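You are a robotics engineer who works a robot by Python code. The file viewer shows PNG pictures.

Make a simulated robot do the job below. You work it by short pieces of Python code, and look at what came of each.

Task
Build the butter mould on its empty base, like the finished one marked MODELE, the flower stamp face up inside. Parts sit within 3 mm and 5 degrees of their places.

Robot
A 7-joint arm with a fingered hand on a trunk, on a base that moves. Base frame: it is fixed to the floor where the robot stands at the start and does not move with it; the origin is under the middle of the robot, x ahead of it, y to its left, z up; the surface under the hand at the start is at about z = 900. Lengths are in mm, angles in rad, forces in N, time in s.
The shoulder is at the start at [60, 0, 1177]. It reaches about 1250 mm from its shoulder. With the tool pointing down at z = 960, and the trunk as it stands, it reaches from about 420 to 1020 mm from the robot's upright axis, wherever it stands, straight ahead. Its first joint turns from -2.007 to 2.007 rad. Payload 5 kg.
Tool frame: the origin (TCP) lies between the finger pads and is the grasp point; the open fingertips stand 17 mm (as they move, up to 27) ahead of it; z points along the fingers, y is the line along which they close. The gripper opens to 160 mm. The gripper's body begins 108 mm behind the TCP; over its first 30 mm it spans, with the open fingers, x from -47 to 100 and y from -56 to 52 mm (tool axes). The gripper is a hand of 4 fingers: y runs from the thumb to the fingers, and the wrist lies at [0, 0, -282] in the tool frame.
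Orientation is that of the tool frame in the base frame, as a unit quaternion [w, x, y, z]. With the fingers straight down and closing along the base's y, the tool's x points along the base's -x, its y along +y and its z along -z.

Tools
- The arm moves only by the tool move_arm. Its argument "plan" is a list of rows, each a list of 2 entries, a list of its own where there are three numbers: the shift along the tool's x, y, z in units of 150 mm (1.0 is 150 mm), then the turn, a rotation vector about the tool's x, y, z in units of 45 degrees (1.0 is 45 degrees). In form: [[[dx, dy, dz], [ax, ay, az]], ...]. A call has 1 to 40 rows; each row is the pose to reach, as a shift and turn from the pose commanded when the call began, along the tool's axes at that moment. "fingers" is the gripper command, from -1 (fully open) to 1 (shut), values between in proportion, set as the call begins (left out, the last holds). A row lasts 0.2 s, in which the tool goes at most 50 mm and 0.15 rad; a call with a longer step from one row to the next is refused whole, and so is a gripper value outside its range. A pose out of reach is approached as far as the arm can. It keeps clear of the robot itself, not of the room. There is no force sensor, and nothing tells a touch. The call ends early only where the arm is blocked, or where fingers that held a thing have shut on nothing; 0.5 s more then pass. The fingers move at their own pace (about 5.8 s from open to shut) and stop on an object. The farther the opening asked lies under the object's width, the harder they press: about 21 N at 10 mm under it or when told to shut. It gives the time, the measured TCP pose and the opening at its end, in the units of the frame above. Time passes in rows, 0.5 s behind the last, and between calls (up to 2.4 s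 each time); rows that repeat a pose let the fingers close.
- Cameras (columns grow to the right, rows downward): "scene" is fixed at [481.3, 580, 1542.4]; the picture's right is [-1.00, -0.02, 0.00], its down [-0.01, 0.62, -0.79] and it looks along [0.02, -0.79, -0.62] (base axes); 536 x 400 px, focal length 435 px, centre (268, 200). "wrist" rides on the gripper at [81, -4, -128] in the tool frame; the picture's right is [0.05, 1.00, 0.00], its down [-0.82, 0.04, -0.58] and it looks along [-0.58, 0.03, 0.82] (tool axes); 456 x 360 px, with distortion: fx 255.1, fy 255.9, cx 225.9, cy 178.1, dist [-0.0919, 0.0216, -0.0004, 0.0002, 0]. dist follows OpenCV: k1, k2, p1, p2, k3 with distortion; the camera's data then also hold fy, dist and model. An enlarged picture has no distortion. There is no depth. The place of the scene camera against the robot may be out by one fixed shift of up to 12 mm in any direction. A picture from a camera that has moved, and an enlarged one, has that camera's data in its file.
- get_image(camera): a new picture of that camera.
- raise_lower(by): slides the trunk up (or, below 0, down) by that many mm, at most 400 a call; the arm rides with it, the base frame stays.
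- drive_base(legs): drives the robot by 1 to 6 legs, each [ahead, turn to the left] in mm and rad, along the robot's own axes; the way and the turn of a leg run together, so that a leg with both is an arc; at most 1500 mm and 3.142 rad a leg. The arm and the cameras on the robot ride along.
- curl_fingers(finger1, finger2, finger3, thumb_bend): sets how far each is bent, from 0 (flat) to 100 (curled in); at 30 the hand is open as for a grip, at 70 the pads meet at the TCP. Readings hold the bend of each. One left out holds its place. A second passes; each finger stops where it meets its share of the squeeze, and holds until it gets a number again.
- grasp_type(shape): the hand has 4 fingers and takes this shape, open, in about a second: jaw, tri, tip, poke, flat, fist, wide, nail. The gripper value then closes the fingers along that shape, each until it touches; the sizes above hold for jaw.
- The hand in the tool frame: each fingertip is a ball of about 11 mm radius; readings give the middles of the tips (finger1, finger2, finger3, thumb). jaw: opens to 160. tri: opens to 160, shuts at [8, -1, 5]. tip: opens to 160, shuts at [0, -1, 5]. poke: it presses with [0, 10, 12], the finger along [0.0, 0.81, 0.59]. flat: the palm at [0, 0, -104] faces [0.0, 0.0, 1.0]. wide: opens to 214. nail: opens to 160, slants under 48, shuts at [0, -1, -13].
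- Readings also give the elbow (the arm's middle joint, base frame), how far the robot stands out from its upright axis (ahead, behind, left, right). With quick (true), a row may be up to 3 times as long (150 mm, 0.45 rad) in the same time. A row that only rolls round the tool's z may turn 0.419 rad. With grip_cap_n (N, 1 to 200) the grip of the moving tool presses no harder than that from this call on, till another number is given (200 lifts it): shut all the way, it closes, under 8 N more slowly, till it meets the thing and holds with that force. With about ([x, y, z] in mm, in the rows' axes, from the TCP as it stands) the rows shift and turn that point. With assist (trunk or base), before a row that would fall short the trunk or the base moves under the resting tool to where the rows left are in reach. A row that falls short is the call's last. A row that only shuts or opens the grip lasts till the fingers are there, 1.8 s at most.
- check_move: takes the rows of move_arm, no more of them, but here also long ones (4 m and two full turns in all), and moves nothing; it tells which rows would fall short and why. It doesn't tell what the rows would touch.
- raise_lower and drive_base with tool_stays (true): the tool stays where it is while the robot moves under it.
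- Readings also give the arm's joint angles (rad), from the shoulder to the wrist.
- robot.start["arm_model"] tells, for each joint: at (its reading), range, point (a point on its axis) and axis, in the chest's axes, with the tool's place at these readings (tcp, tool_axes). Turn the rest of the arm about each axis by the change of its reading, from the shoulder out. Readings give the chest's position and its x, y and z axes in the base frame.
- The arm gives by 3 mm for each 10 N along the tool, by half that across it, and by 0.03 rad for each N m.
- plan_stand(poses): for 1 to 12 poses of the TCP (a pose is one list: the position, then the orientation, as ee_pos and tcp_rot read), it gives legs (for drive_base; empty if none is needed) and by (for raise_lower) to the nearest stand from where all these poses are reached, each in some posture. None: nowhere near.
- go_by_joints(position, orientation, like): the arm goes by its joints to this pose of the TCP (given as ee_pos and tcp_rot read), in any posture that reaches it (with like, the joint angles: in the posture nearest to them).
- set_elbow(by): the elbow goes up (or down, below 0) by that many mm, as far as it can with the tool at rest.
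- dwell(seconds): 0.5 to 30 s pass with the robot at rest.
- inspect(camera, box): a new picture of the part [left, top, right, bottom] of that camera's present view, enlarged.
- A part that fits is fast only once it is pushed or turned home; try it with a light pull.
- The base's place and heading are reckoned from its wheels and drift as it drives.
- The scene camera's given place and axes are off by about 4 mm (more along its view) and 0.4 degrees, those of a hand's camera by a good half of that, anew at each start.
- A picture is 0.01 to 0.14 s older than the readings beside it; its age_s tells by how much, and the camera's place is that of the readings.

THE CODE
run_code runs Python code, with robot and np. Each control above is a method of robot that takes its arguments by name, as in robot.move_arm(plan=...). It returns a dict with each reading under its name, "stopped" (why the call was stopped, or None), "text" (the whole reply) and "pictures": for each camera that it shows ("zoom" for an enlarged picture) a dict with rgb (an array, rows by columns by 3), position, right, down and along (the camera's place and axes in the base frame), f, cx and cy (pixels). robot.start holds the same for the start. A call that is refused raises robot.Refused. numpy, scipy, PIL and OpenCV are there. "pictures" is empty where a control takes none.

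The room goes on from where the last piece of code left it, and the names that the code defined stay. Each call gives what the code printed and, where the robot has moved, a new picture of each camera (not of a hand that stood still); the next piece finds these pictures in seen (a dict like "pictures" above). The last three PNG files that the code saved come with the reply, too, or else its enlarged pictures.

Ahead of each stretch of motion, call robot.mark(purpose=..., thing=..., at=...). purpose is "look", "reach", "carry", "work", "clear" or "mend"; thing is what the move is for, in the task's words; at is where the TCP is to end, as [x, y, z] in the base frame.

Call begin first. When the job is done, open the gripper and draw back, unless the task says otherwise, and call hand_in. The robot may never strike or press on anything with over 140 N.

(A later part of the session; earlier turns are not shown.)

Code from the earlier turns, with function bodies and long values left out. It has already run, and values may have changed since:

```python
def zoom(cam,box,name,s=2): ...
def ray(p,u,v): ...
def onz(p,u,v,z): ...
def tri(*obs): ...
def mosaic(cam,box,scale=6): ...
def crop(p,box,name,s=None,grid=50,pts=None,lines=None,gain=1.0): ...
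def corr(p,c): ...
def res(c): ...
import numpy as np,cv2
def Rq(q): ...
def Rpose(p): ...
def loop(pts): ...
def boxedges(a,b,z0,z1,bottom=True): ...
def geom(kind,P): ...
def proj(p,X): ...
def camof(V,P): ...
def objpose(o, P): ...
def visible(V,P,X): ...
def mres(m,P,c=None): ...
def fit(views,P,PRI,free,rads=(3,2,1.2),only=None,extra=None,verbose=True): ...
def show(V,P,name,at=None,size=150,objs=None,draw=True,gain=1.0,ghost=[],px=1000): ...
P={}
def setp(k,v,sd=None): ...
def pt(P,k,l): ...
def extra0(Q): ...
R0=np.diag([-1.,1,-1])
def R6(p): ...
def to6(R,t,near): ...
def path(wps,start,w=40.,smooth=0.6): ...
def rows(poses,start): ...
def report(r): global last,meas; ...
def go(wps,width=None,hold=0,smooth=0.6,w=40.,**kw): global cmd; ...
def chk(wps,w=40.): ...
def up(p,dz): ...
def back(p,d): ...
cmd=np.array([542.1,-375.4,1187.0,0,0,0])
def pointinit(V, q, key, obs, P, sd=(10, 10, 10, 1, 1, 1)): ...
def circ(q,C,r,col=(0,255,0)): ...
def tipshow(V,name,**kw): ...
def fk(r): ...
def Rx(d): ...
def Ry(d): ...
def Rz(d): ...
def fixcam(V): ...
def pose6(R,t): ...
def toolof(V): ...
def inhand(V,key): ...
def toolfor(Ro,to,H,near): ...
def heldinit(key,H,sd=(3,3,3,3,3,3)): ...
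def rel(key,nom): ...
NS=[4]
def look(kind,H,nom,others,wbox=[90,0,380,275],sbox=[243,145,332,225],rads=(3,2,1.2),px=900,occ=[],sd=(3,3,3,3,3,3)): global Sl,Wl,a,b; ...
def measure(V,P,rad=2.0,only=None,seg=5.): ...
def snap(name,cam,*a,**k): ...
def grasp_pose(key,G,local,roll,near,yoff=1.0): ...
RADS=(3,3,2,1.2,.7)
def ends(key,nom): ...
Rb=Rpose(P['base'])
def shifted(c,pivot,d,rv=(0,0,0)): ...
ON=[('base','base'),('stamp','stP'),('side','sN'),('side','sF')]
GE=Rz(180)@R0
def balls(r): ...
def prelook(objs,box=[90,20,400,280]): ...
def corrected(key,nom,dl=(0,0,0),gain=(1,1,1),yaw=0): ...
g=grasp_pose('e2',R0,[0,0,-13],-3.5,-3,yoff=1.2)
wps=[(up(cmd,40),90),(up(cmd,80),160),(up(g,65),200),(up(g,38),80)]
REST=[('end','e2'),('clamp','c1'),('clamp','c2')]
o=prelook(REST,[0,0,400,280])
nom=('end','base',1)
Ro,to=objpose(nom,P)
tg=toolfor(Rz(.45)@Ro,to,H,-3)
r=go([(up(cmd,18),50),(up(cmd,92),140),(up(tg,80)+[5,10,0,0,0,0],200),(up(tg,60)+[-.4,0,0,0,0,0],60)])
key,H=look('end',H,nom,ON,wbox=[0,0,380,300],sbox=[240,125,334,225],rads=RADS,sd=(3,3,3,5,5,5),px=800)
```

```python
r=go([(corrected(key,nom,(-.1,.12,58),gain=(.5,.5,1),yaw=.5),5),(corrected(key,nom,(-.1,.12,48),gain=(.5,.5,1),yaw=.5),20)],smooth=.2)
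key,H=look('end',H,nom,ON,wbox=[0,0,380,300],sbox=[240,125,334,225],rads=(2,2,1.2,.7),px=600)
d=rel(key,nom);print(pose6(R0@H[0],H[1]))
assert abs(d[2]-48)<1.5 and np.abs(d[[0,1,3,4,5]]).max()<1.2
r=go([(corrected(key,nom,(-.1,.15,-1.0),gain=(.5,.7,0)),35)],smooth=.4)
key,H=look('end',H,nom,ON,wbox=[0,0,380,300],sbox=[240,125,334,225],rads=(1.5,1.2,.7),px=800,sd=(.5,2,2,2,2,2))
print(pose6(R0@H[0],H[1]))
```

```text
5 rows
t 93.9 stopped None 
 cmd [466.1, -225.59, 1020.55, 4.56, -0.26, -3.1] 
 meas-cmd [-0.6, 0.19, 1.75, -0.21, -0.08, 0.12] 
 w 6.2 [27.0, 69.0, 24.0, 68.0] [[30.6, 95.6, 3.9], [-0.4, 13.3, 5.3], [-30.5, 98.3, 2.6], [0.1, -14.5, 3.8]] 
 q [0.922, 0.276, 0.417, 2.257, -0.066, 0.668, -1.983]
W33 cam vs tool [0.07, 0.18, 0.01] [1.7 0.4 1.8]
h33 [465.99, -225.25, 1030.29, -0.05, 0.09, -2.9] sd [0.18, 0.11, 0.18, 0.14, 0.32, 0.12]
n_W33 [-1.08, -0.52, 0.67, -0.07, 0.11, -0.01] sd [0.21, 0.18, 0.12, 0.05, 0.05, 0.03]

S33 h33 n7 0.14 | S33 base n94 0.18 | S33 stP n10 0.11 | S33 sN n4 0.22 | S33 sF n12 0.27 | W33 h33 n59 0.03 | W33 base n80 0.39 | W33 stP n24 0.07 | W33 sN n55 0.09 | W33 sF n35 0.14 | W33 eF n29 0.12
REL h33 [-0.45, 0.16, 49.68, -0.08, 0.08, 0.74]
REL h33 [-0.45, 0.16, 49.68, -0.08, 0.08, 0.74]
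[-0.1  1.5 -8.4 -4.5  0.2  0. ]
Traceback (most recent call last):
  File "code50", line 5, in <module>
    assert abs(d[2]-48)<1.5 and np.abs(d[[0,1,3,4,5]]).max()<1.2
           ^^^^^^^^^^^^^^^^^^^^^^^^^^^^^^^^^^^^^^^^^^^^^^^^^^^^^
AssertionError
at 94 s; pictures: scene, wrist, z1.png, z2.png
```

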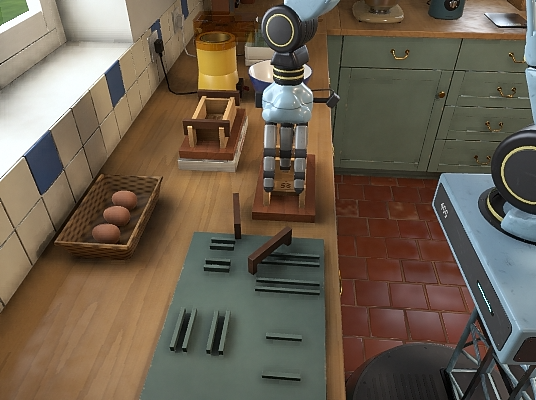

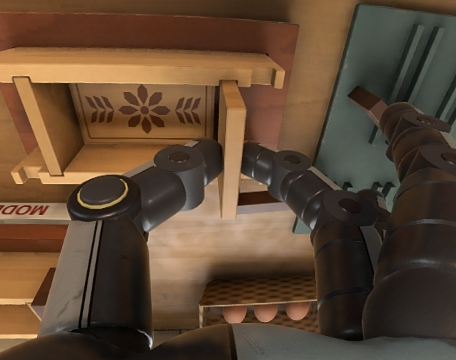

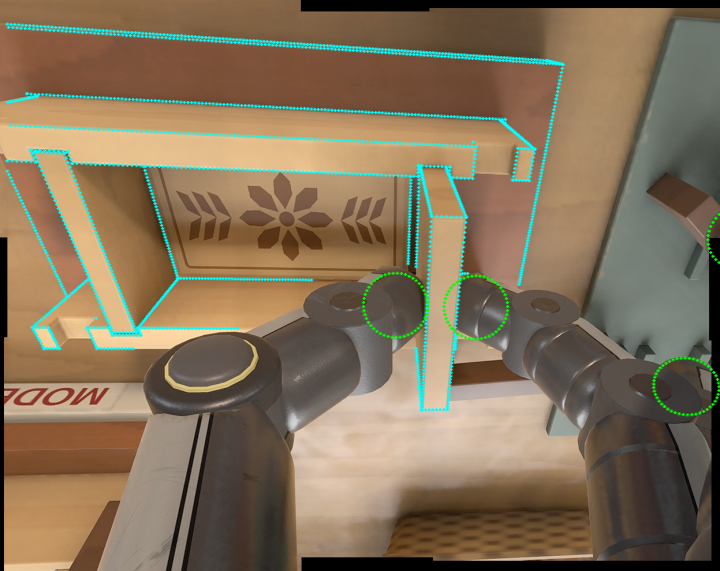

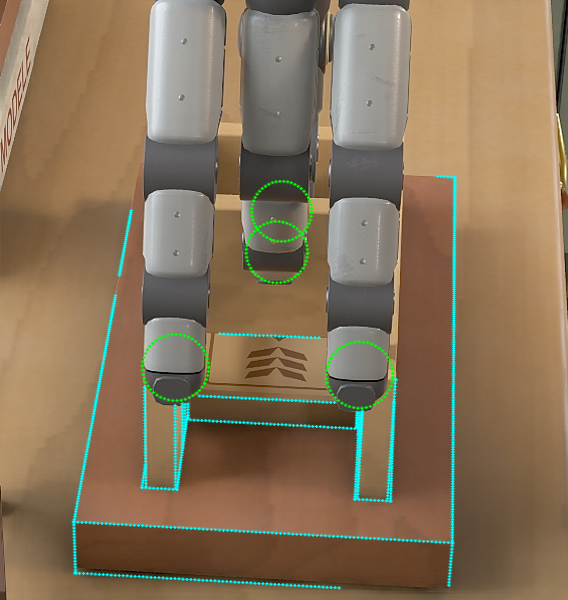

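```python
r=go([(corrected(key,nom,(-.2,.15,-0.6),gain=(.5,.5,.5),yaw=.55),35)],smooth=.4)
key,H=look('end',H,nom,ON,wbox=[0,0,380,300],sbox=[240,125,334,225],rads=(1.5,1.2,.7),px=800,sd=(.5,2,2,2,2,2))
print(pose6(R0@H[0],H[1]))
c=show(Wl,P,'z3.png',at=pt(P,key,[0,0,0]),size=60,gain=1.,draw=False,px=700)
```

```text
10 rows
t 96.2 stopped None 
 cmd [466.35, -225.58, 970.27, 4.59, -0.31, -3.2] 
 meas-cmd [-0.85, 0.68, 2.93, -0.25, -0.03, 0.21] 
 w 6.2 [27.0, 69.0, 24.0, 68.0] [[30.6, 95.6, 3.9], [-0.4, 13.3, 5.3], [-30.5, 98.3, 2.6], [0.1, -14.5, 3.8]] 
 q [0.885, 0.367, 0.382, 2.279, -0.124, 0.557, -1.937]
W34 cam vs tool [-0.11, -0.01, 0.06] [ 1.3 -0.9  0.8]
h34 [465.83, -225.66, 981.33, -0.17, 0.11, -3.12] sd [0.42, 0.1, 0.23, 0.22, 0.74, 0.2]
n_W34 [-1.61, 0.86, 1.07, 0.36, -0.01, -0.03] sd [0.21, 0.16, 0.11, 0.05, 0.06, 0.04]

S34 h34 n5 0.07 | S34 base n78 0.25 | W34 h34 n30 0.02 | W34 base n59 0.28 | W34 stP n13 0.05 | W34 sN n43 0.15 | W34 sF n38 0.18 | W34 eF n12 0.11
REL h34 [-0.58, -0.28, 0.72, -0.2, 0.11, 0.52]
[ 0.5  1.6 -8.9 -4.4 -0.1 -0.2]
at 96 s; pictures: scene, wrist, z1.png, z2.png, z3.png
```

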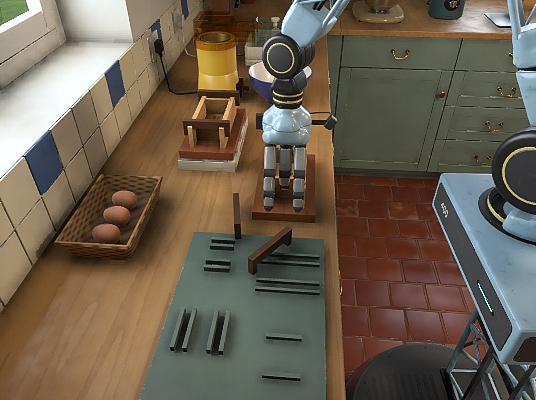

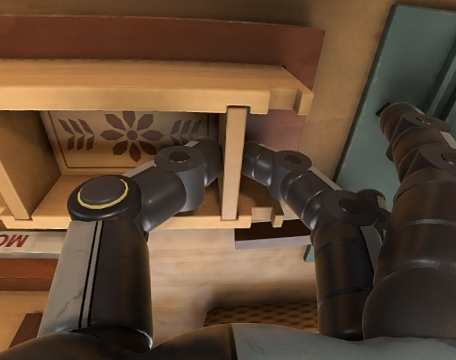

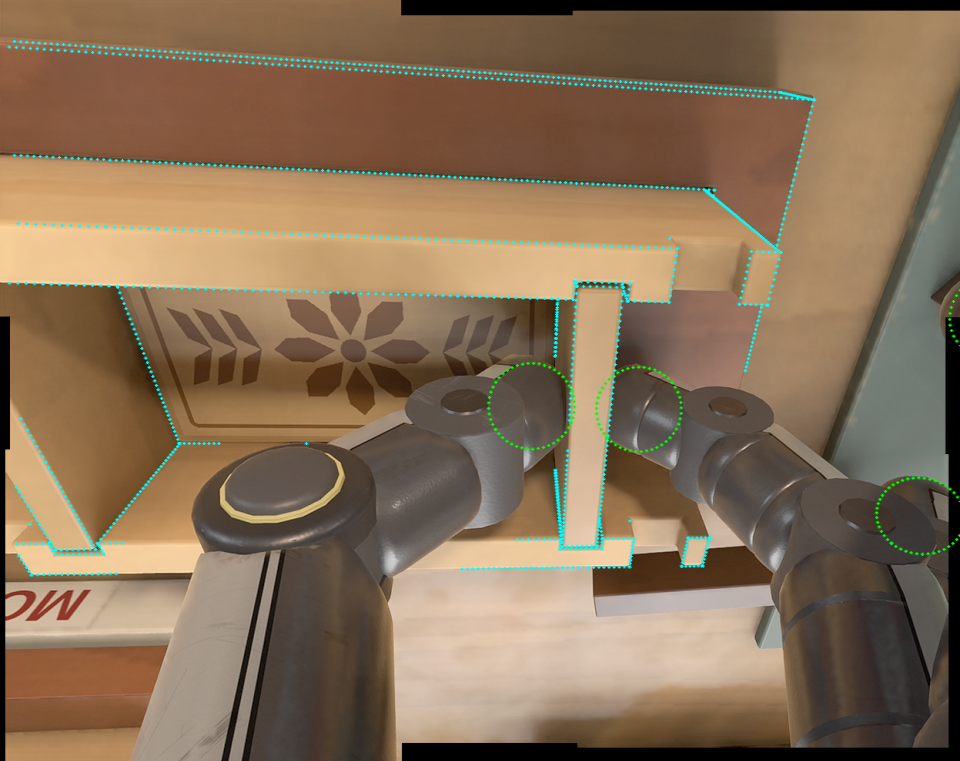

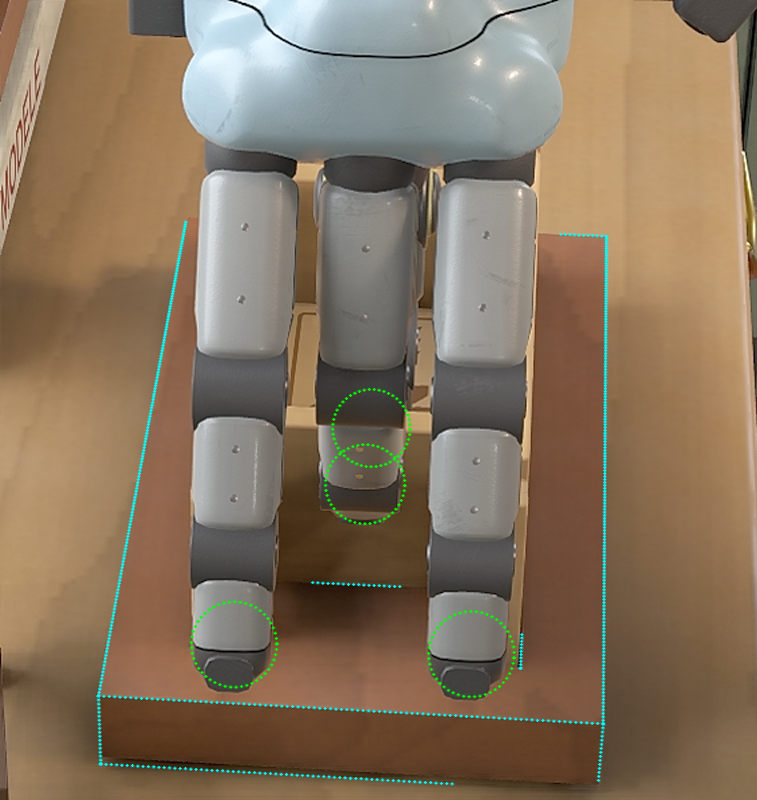

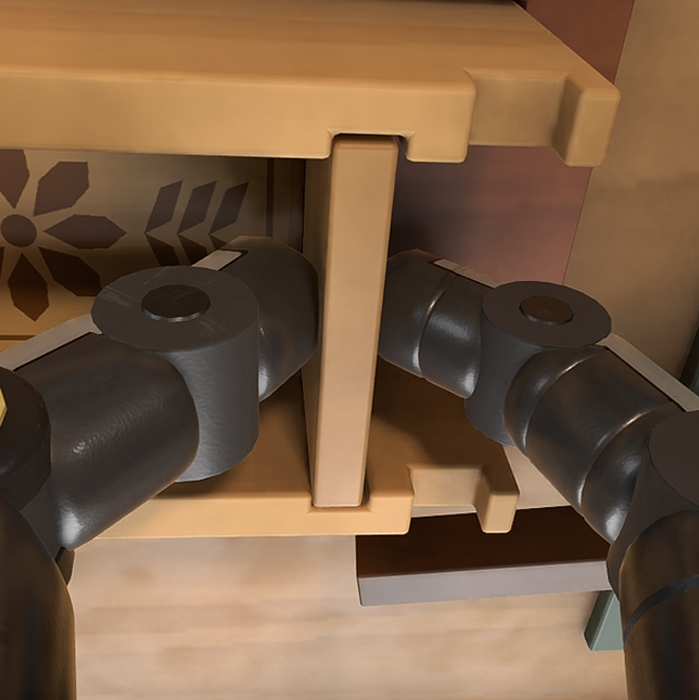

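```python
setp('eN',P[key]-[0,0,.4,0,0,0],[1,1,1,1,1,1]);ON.append(('end','eN'))
sc=camof(dict(seen['scene'],cam='scene'),P)
print('basket',[onz(sc,*p,z) for p in[(163,177),(132,246)] for z in(930,960)])
robot.mark(purpose='clear',thing='second end board of the mould',at=(cmd[:3]+[0,0,55]).tolist())
r=go([],width=28,hold=1)
assert r['grip_width']>24
e=P['c1'].copy();e[3:5]=0;setp('c1v',e)
g=grasp_pose('c1v',GE,[0,0,-5],-3.5,-83,yoff=1.2);print(g)
robot.mark(purpose='reach',thing='first clamp of the mould',at=g[:3].tolist())
r=go([(up(cmd,35),90),(up(cmd,58),140),(up(g,75),200),(up(g,32),80)],smooth=.5)
REST=[('clamp','c1'),('clamp','c2')]
o=prelook(REST+ON,[0,0,400,300])
a=tipshow(globals()['W%d'%NS[0]],'z1.png',gain=1.3,px=700)
```

```text
basket [array([ 763.5, -292.5,  930. ]), array([ 749.8, -250.4,  960. ]), array([774.2, -52.6, 930. ]), array([760. , -22.2, 960. ])]
1 rows
t 97.7 stopped None 
 cmd [466.35, -225.58, 970.27, 4.59, -0.31, -3.2] 
 meas-cmd [-0.75, -0.12, 2.03, -0.25, -0.03, 0.21] 
 w 27.7 [4.0, 63.0, 3.0, 63.0] [[29.7, 123.3, -12.8], [0.3, 23.5, 6.1], [-30.7, 122.2, -14.1], [0.4, -27.2, 4.1]] 
 q [0.885, 0.368, 0.38, 2.279, -0.124, 0.555, -1.936]
[ 572.7 -159.4  946.2    0.4   -3.5  -83.7]
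19 rows
t 102.0 stopped None 
 cmd [572.68, -159.37, 978.18, 0.39, -3.48, -83.67] 
 meas-cmd [0.12, 0.47, 1.82, 0.23, -0.14, 0.24] 
 w 27.8 [2.0, 63.0, 1.0, 63.0] [[30.3, 123.7, -14.4], [0.3, 23.5, 6.1], [-30.2, 125.5, -15.5], [0.4, -27.2, 4.1]] 
 q [0.433, 0.396, 0.134, 2.162, -0.047, 0.531, -0.386]
W35 cam vs tool [-0.02, 0.25, 0.04] [ 1.3 -0.3  0.9]
n_W35 [-0.79, 0.27, 0.99, 0.06, 0.0, -0.1] sd [0.24, 0.25, 0.17, 0.06, 0.07, 0.04]

W35 c1 n44 0.11 | W35 c2 n10 0.28 | W35 base n39 0.10 | W35 sN n42 0.15 | W35 eN n6 0.17
tool-cmd [-0.35, -0.34, 1.17, 0.27, 0.05, 0.35]
at 102 s; pictures: scene, wrist, z1.png
```

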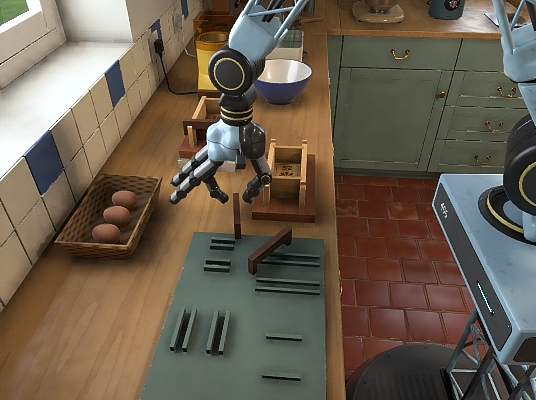

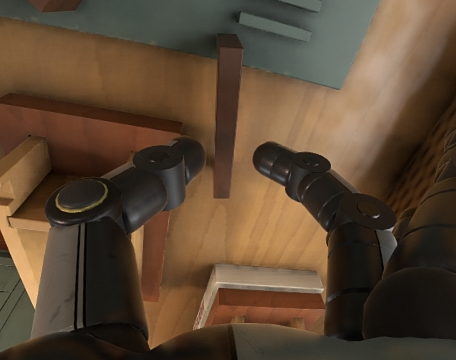

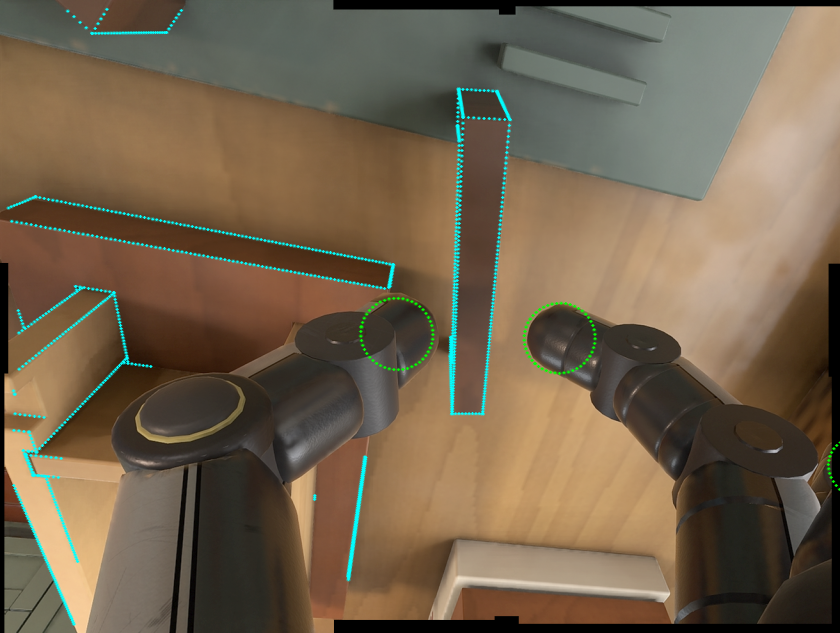

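```python
g=grasp_pose('c1v',GE,[0,0,-5],-3.5,-83,yoff=0.5)
assert 24<last['grip_width']<31
r=go([(g-np.r_[o[:3],0,0,o[5]],50)],smooth=.4)
assert np.abs(meas-cmd)[:3].max()<3.5
r=go([],width=0,hold=1,grip_cap_n=12)
key,H=look('clamp',P['c1'],None,REST[1:]+ON,wbox=[0,0,330,280],sbox=[205,140,320,280],px=800,rads=RADS)
print(P[key]-P['c1'],pose6(GE@H[0],H[1]))
Rt,tt=toolof(Wl);print((tt+Wl['tips']@Rt.T-P[key][:3])@Rpose(P[key]))
```

```text
6 rows
t 103.5 stopped None 
 cmd [572.34, -159.11, 944.97, 0.39, -3.48, -84.01] 
 meas-cmd [0.86, -0.09, 0.93, 0.13, -0.06, 0.18] 
 w 27.8 [2.0, 63.0, 1.0, 63.0] [[30.3, 123.7, -14.4], [0.3, 23.5, 6.1], [-30.2, 125.5, -15.5], [0.4, -27.2, 4.1]] 
 q [0.419, 0.454, 0.122, 2.175, -0.058, 0.463, -0.368]
1 rows
t 105.0 stopped None 
 cmd [572.34, -159.11, 944.97, 0.39, -3.48, -84.01] 
 meas-cmd [0.96, 0.01, 0.83, 0.13, -0.06, 0.18] 
 w 11.0 [12.0, 68.0, 11.0, 67.0] [[30.2, 112.8, -6.0], [-0.4, 14.4, 5.5], [-30.0, 113.7, -6.5], [-0.4, -16.8, 2.8]] 
 q [0.419, 0.454, 0.122, 2.175, -0.056, 0.461, -0.368]
W36 cam vs tool [0.1, 0.21, -0.01] [-0.7 -0.2  1.8]
h36 [572.78, -159.39, 946.75, 1.47, -4.84, 96.26] sd [0.08, 0.18, 0.22, 0.19, 0.13, 0.08]
n_W36 [-0.41, -0.14, 0.14, 0.06, -0.1, -0.06] sd [0.24, 0.29, 0.21, 0.08, 0.08, 0.06]

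S36 h36 n39 0.10 | S36 c2 n76 0.08 | S36 base n71 0.23 | S36 stP n20 0.05 | S36 sN n75 0.27 | S36 sF n47 0.21 | S36 eF n29 0.14 | S36 eN n42 0.30 | W36 h36 n50 0.05 | W36 c2 n8 0.31 | W36 base n29 0.20 | W36 sN n9 0.09 | W36 eN n7 0.01
[ 1.   0.1  0.9  1.3 -0.  -0.1] [-0.4  0.3 -1.   4.8 -4.6 -0.2]
[[  31.2 -111.8   12. ]
 [  -0.5  -14.6   -5.3]
 [ -28.8 -112.4   17.4]
 [  -0.4   16.7   -5.2]]
at 105 s; pictures: scene, wrist, z1.png, z2.png
```

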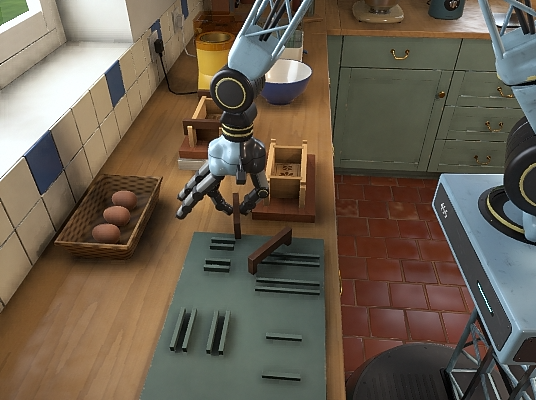

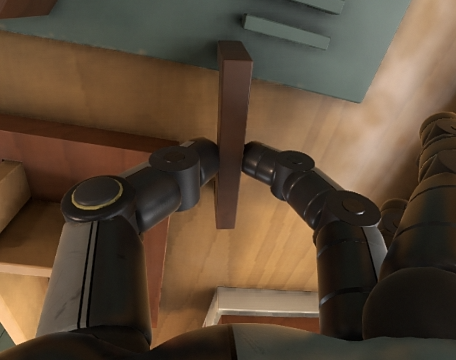

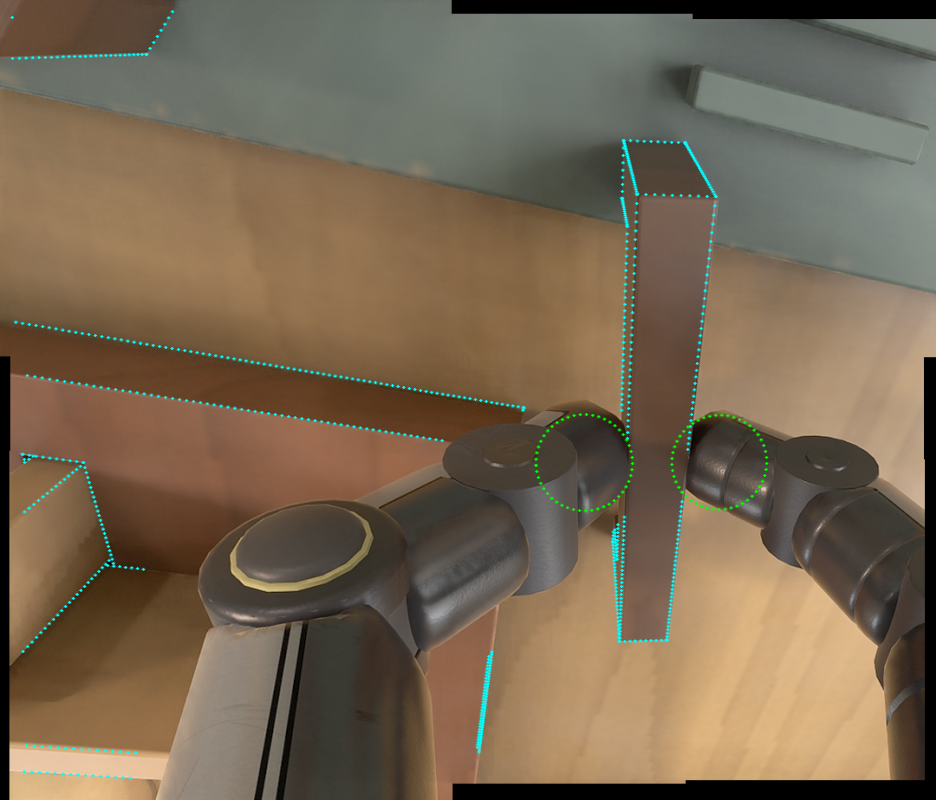

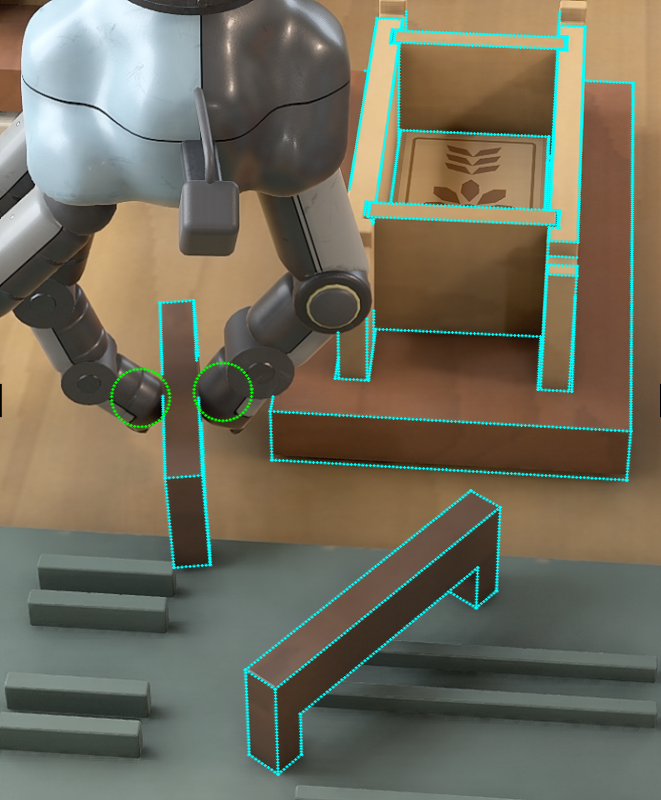

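```python
H=(H[0]@Rz(180),H[1])
nom=('clamp','base',-1);Ro,to=objpose(nom,P);tg=toolfor(Rz(.45)@Ro,to,H,-3);print(tg)
robot.mark(purpose='carry',thing='first clamp of the mould',at=tg[:3].tolist())
wps=[(up(cmd,15),50),(up(cmd,100),140),(up(tg,52)+[4,8,0,0,0,0],200),(up(tg,29),60)]
chk(wps)
r=go(wps)
key,H=look('clamp',H,nom,ON,wbox=[100,0,456,300],sbox=[240,110,334,225],rads=RADS,sd=(3,3,3,5,5,5),px=900)
ends(key,nom);print(pose6(R0@H[0],H[1]))
```

```text
[ 456.4 -378.4  993.6    4.6   -4.9   -3.2]
20 every row is in reach
fingertips at the last pose, as now bent (base frame): [[432.0, -264.0, 1037.0], [458.0, -363.0, 1019.0], [492.0, -268.0, 1042.0], [456.0, -395.0, 1019.0]]
20 rows
t 109.7 stopped None 
 cmd [456.42, -378.4, 1022.61, 4.6, -4.86, -3.22] 
 meas-cmd [1.28, -1.4, 1.59, -0.03, -0.2, 0.12] 
 w 11.0 [24.0, 68.0, 22.0, 67.0] [[30.8, 98.5, 2.7], [-0.7, 14.1, 5.6], [-29.8, 99.5, 3.2], [-0.4, -16.8, 2.8]] 
 q [1.133, 0.384, 0.367, 2.079, -0.024, 0.7, -2.288]
W37 cam vs tool [0.1, 0.11, -0.06] [0.9 0.3 0.5]
h37 [457.52, -378.86, 1023.96, -0.37, -0.28, -3.01] sd [0.09, 0.12, 0.18, 0.26, 0.15, 0.1]
n_W37 [0.17, -1.58, 0.11, -0.14, 0.03, 0.02] sd [0.19, 0.17, 0.15, 0.05, 0.05, 0.04]

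S37 h37 n26 0.11 | S37 base n91 0.20 | S37 stP n20 0.07 | S37 sN n64 0.29 | S37 sF n75 0.24 | S37 eF n12 0.31 | S37 eN n43 0.30 | W37 h37 n49 0.19 | W37 base n84 0.21 | W37 stP n19 0.24 | W37 sN n46 0.13 | W37 sF n15 0.24 | W37 eF n17 0.05
REL h37 [0.83, -0.61, 29.31, -0.4, -0.29, 0.63]
  corner [-46.08, -89.16, 57.71]
  corner [48.16, -88.13, 58.18]
  corner [-46.18, -89.02, 77.68]
  corner [48.06, -87.99, 78.15]
[-0.5  0.6 -0.5 -5.3  4.6 -0.1]
at 110 s; pictures: scene, wrist, z1.png, z2.png
```

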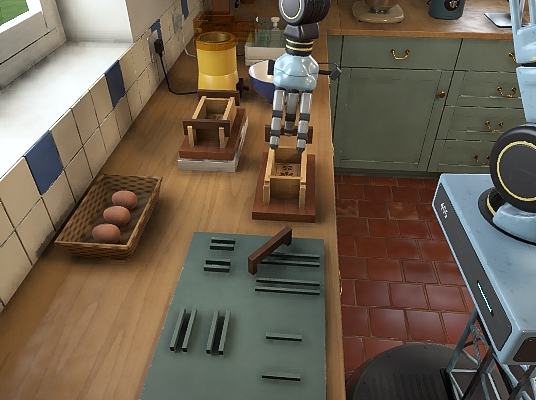

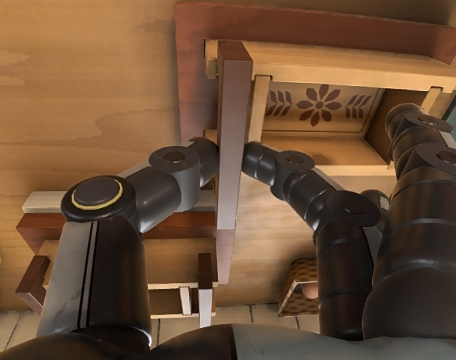

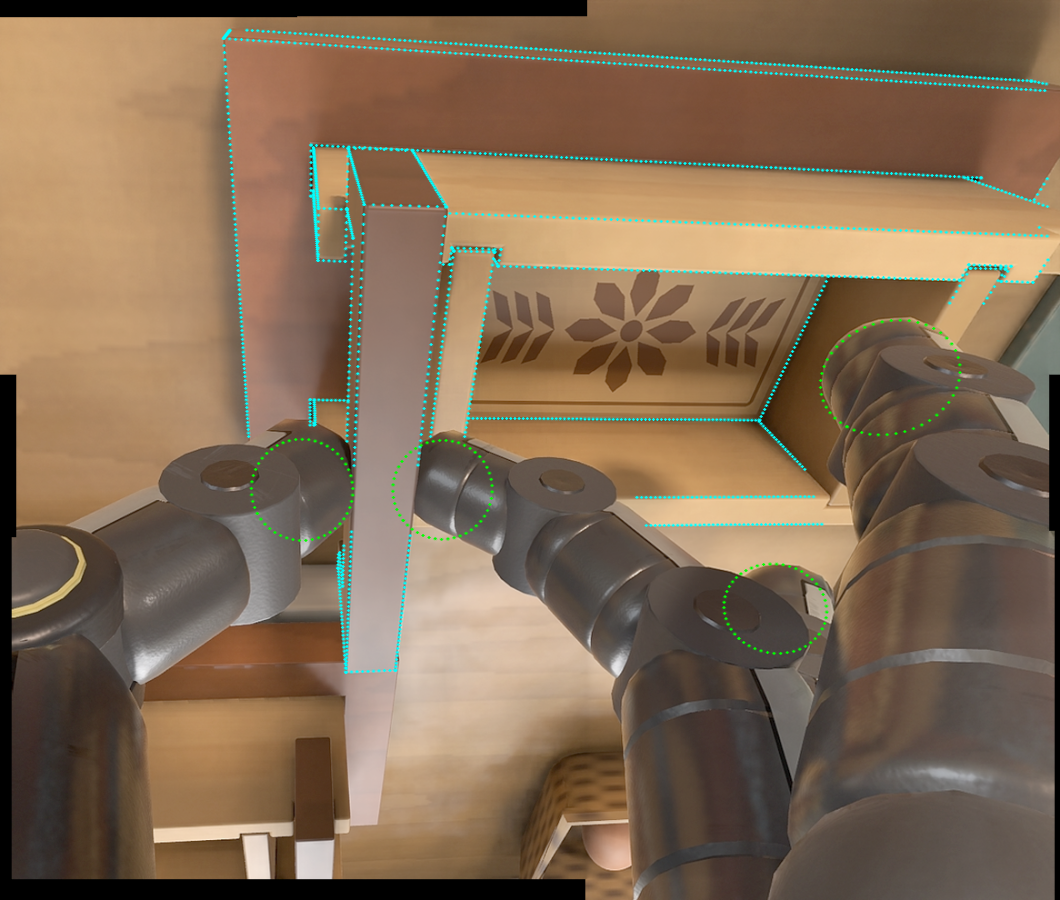

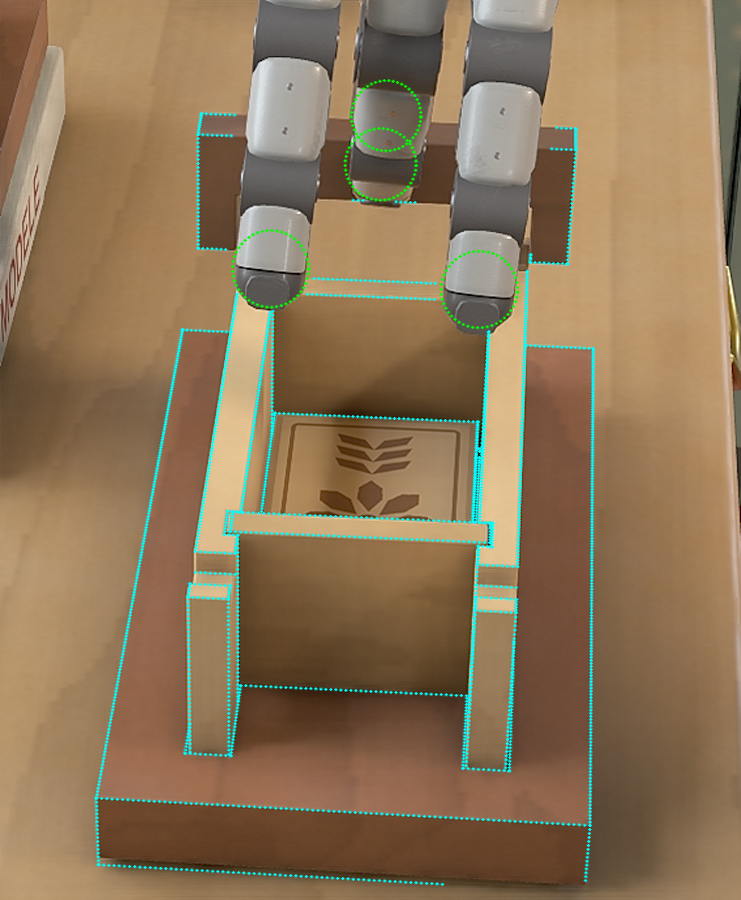

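```python
r=go([(corrected(key,nom,(-.05,.17,26),yaw=.5),10),(corrected(key,nom,(-.05,.17,9.5),yaw=.5),25)],smooth=.3)
key,H=look('clamp',H,nom,ON,wbox=[100,0,456,300],sbox=[240,110,334,225],rads=(2,2,1.2,.7),px=800)
ends(key,nom);print(pose6(R0@H[0],H[1]))
c=show(Wl,P,'z3.png',at=pt(P,key,[0,0,-20]),size=70,gain=1.2,draw=False,px=900)
```

```text
7 rows
t 111.4 stopped None 
 cmd [455.58, -377.55, 1002.81, 5.0, -4.61, -3.37] 
 meas-cmd [-0.28, -0.05, 1.09, -0.09, -0.01, 0.04] 
 w 11.0 [24.0, 68.0, 22.0, 67.0] [[30.8, 98.5, 2.7], [-0.7, 14.1, 5.6], [-29.8, 99.5, 3.2], [-0.4, -16.8, 2.8]] 
 q [1.122, 0.415, 0.356, 2.089, -0.037, 0.667, -2.276]
W38 cam vs tool [-0.05, 0.0, -0.08] [1.7 0.5 0.6]
h38 [456.45, -377.87, 1004.08, 0.17, 0.26, -3.35] sd [0.08, 0.12, 0.15, 0.25, 0.14, 0.09]
n_W38 [-0.81, -0.47, 0.91, -0.14, 0.03, 0.05] sd [0.19, 0.17, 0.16, 0.05, 0.05, 0.04]

S38 h38 n27 0.10 | S38 base n91 0.20 | S38 stP n20 0.07 | S38 sN n52 0.27 | S38 sF n66 0.24 | S38 eF n10 0.26 | S38 eN n43 0.29 | W38 h38 n50 0.14 | W38 base n74 0.06 | W38 stP n10 0.16 | W38 sN n34 0.13 | W38 sF n14 0.28 | W38 eF n12 0.10
REL h38 [-0.29, 0.31, 9.42, 0.13, 0.25, 0.28]
  corner [-47.6, -87.58, 38.26]
  corner [46.65, -87.12, 37.84]
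  corner [-47.51, -87.63, 58.24]
  corner [46.74, -87.16, 57.82]
[-0.4  0.5 -0.9 -5.   4.7 -0.2]
at 111 s; pictures: scene, wrist, z1.png, z2.png, z3.png
```

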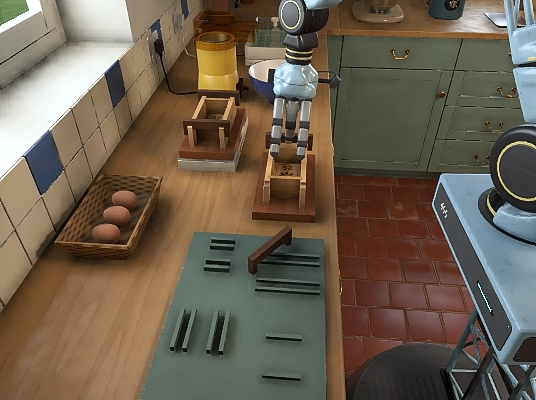

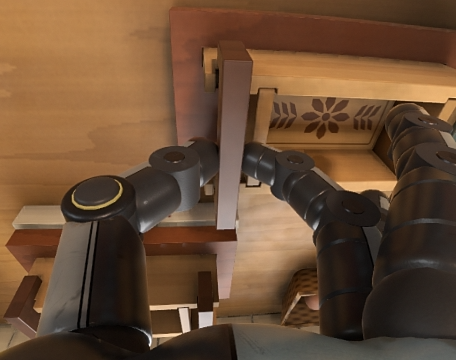

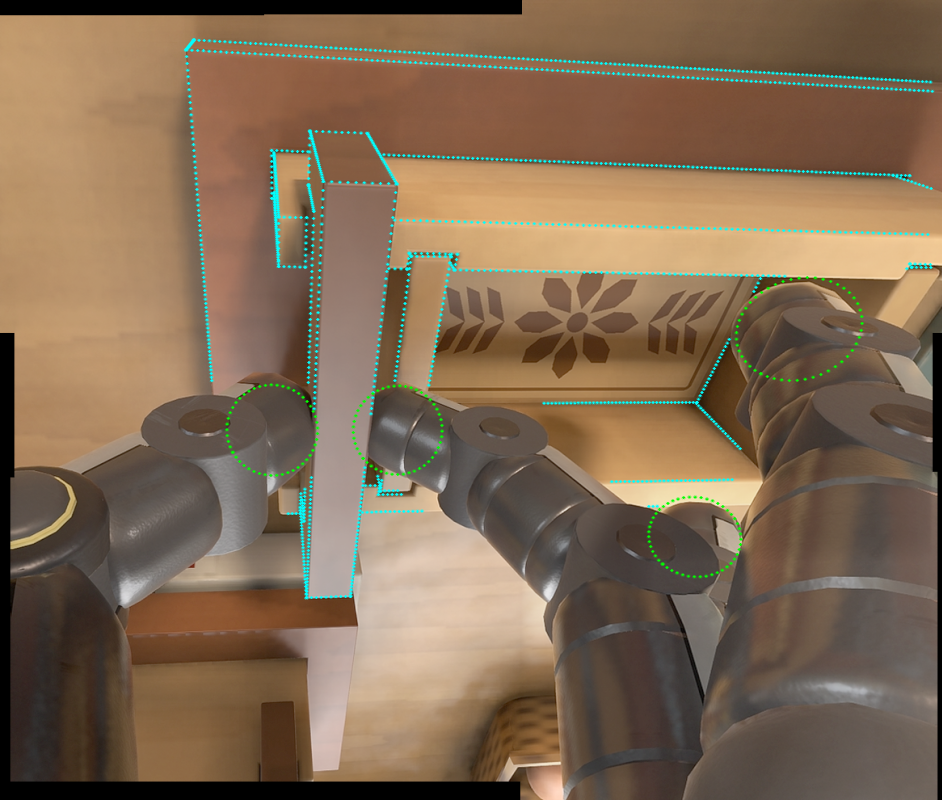

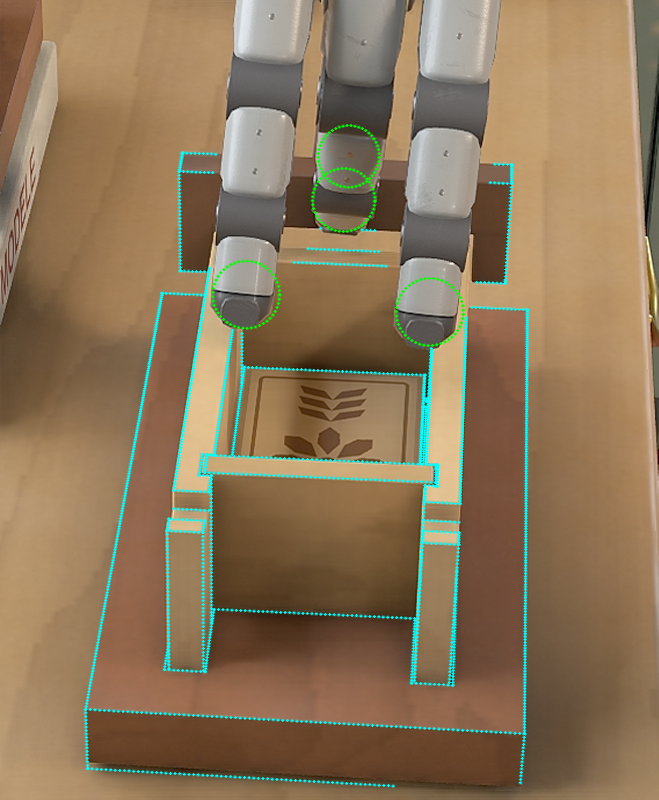

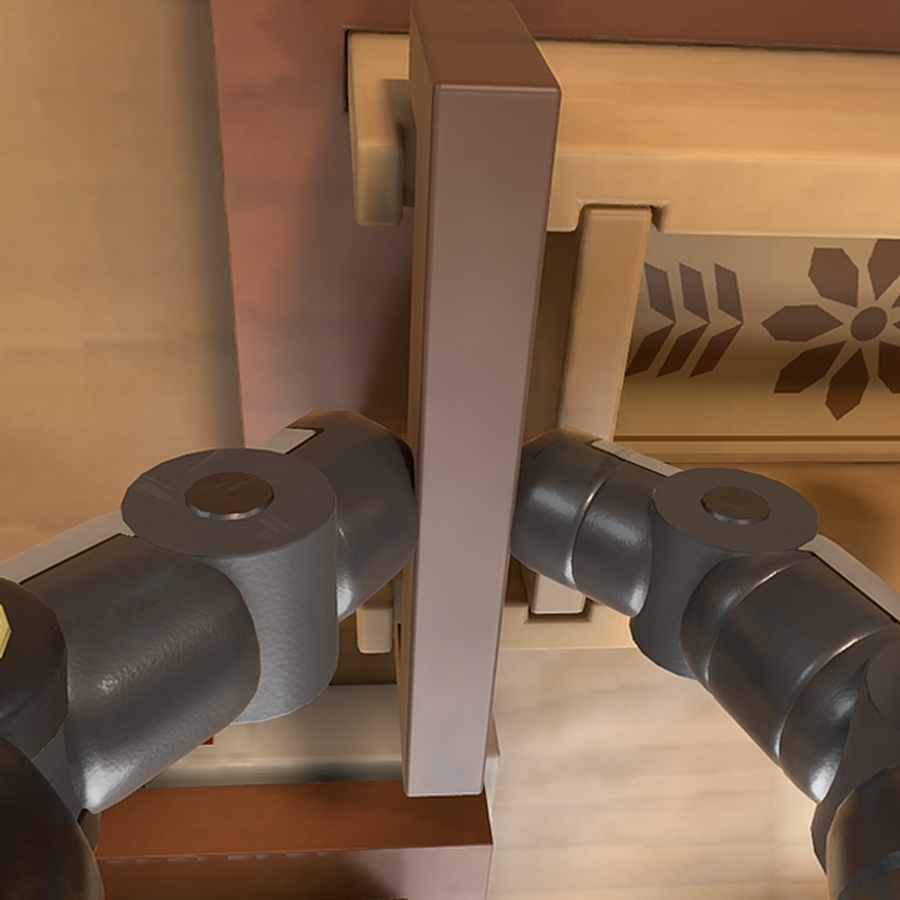

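```python
r=go([(corrected(key,nom,(-.1,.1,4.0),gain=(0,.5,.5),yaw=.5),15)],smooth=.2)
key,H=look('clamp',H,nom,ON,wbox=[100,0,456,300],sbox=[240,110,334,225],rads=(2,2,1.2,.7),px=600)
ends(key,nom);print(pose6(R0@H[0],H[1]))
c=show(Wl,P,'z3.png',at=pt(P,key,[0,0,-20]),size=70,gain=1.2,draw=False,px=800)
```

```text
3 rows
t 112.3 stopped None 
 cmd [455.76, -377.77, 997.38, 5.0, -4.72, -3.26] 
 meas-cmd [-0.26, 0.27, 0.82, -0.09, 0.11, -0.07] 
 w 11.0 [24.0, 68.0, 22.0, 67.0] [[30.8, 98.5, 2.7], [-0.7, 14.1, 5.6], [-29.8, 99.5, 3.2], [-0.4, -16.8, 2.8]] 
 q [1.121, 0.424, 0.354, 2.091, -0.04, 0.654, -2.274]
W39 cam vs tool [0.03, -0.07, -0.18] [1.2 0.6 0.4]
h39 [456.9, -377.97, 998.67, -0.04, 0.24, -3.35] sd [0.08, 0.12, 0.17, 0.25, 0.15, 0.09]
n_W39 [-1.02, -0.11, 0.8, -0.16, 0.01, -0.07] sd [0.2, 0.18, 0.15, 0.05, 0.05, 0.04]

S39 h39 n26 0.06 | S39 base n90 0.20 | S39 stP n20 0.07 | S39 sN n48 0.27 | S39 sF n65 0.25 | S39 eF n7 0.28 | S39 eN n43 0.30 | W39 h39 n48 0.10 | W39 base n71 0.08 | W39 stP n9 0.26 | W39 sN n28 0.15 | W39 sF n12 0.21 | W39 eF n14 0.07
REL h39 [0.16, 0.22, 4.02, -0.07, 0.23, 0.29]
  corner [-47.13, -87.82, 32.84]
  corner [47.12, -87.34, 32.46]
  corner [-47.05, -87.79, 52.81]
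  corner [47.2, -87.32, 52.43]
[-0.5  0.5 -0.8 -5.2  4.7 -0.2]
at 112 s; pictures: scene, wrist, z1.png, z2.png, z3.png
```

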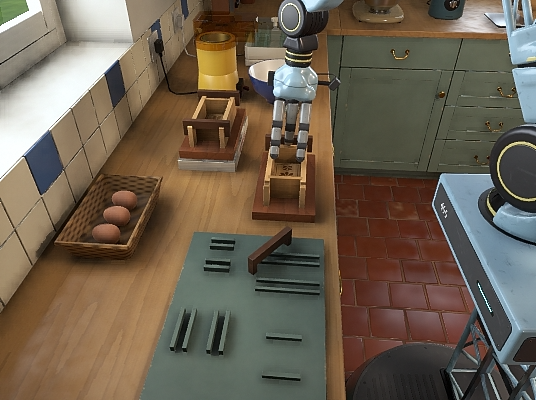

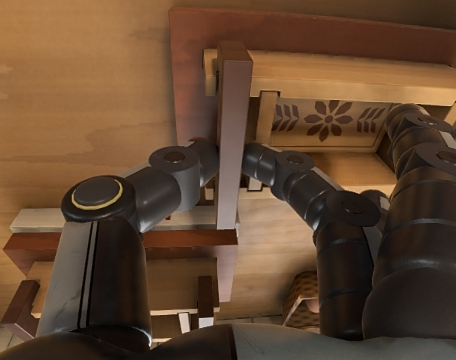

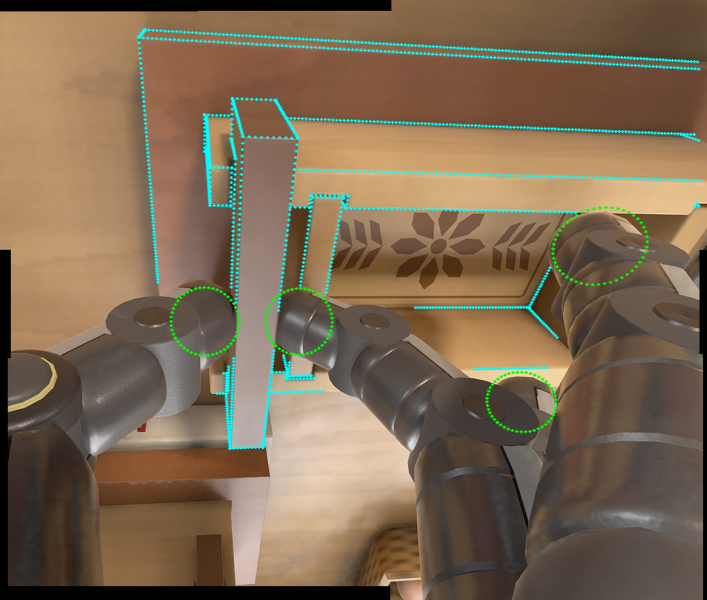

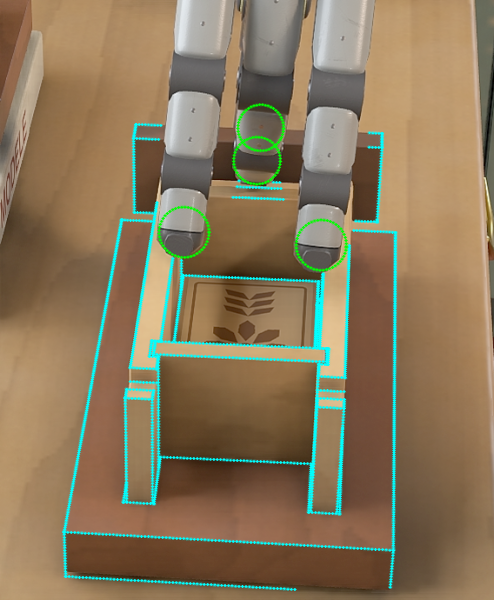

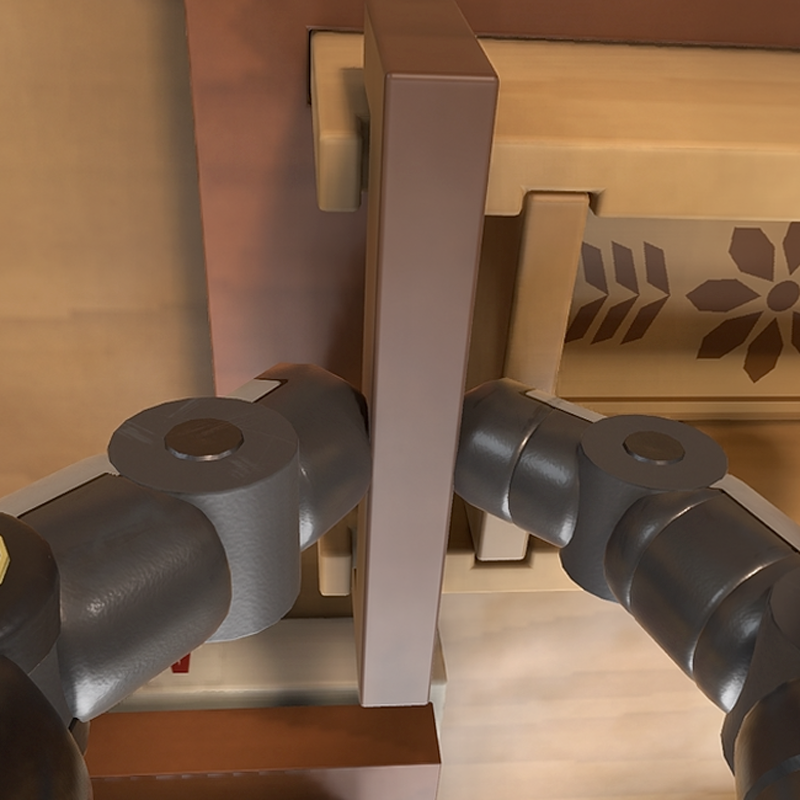

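```python
robot.mark(purpose='clear',thing='first clamp of the mould',at=(cmd[:3]+[0,0,45]).tolist())
r=go([],width=27,hold=1)
Ro,to=objpose(nom,P)
key,H=look('clamp',pose6(Rz(.3)@Ro,to),nom,ON,wbox=[100,0,456,300],sbox=[240,110,334,225],rads=(2,2,1.2,.7),px=800)
ends(key,nom)
```

```text
1 rows
t 114.0 stopped None 
 cmd [455.76, -377.77, 997.38, 5.0, -4.72, -3.26] 
 meas-cmd [-0.36, 0.47, 1.32, -0.09, 0.11, -0.07] 
 w 28.9 [3.0, 63.0, 3.0, 63.0] [[29.8, 120.9, -12.1], [-0.4, 25.1, 6.1], [-29.5, 121.9, -14.0], [0.0, -25.6, 4.0]] 
 q [1.121, 0.424, 0.354, 2.089, -0.04, 0.656, -2.274]
W40 cam vs tool [0.06, -0.06, -0.18] [1.2 0.5 0.3]
h40 [456.87, -377.6, 994.68, -0.67, 0.06, -3.44] sd [0.08, 0.1, 0.19, 0.27, 0.16, 0.1]
n_W40 [-1.09, -0.14, 0.92, -0.14, 0.06, -0.04] sd [0.16, 0.17, 0.13, 0.05, 0.04, 0.03]

S40 h40 n23 0.05 | S40 base n88 0.22 | S40 stP n20 0.07 | S40 sN n49 0.36 | S40 sF n64 0.25 | S40 eF n5 0.32 | S40 eN n43 0.37 | W40 h40 n53 0.14 | W40 base n70 0.11 | W40 stP n12 0.12 | W40 sN n32 0.20 | W40 sF n40 0.16 | W40 eF n23 0.09 | W40 eN n17 0.38
REL h40 [0.1, 0.59, 0.02, -0.7, 0.05, 0.2]
  corner [-47.06, -87.83, 28.71]
  corner [47.19, -87.5, 28.61]
  corner [-47.04, -87.58, 48.68]
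  corner [47.21, -87.25, 48.59]
at 114 s; pictures: scene, wrist, z1.png, z2.png
```

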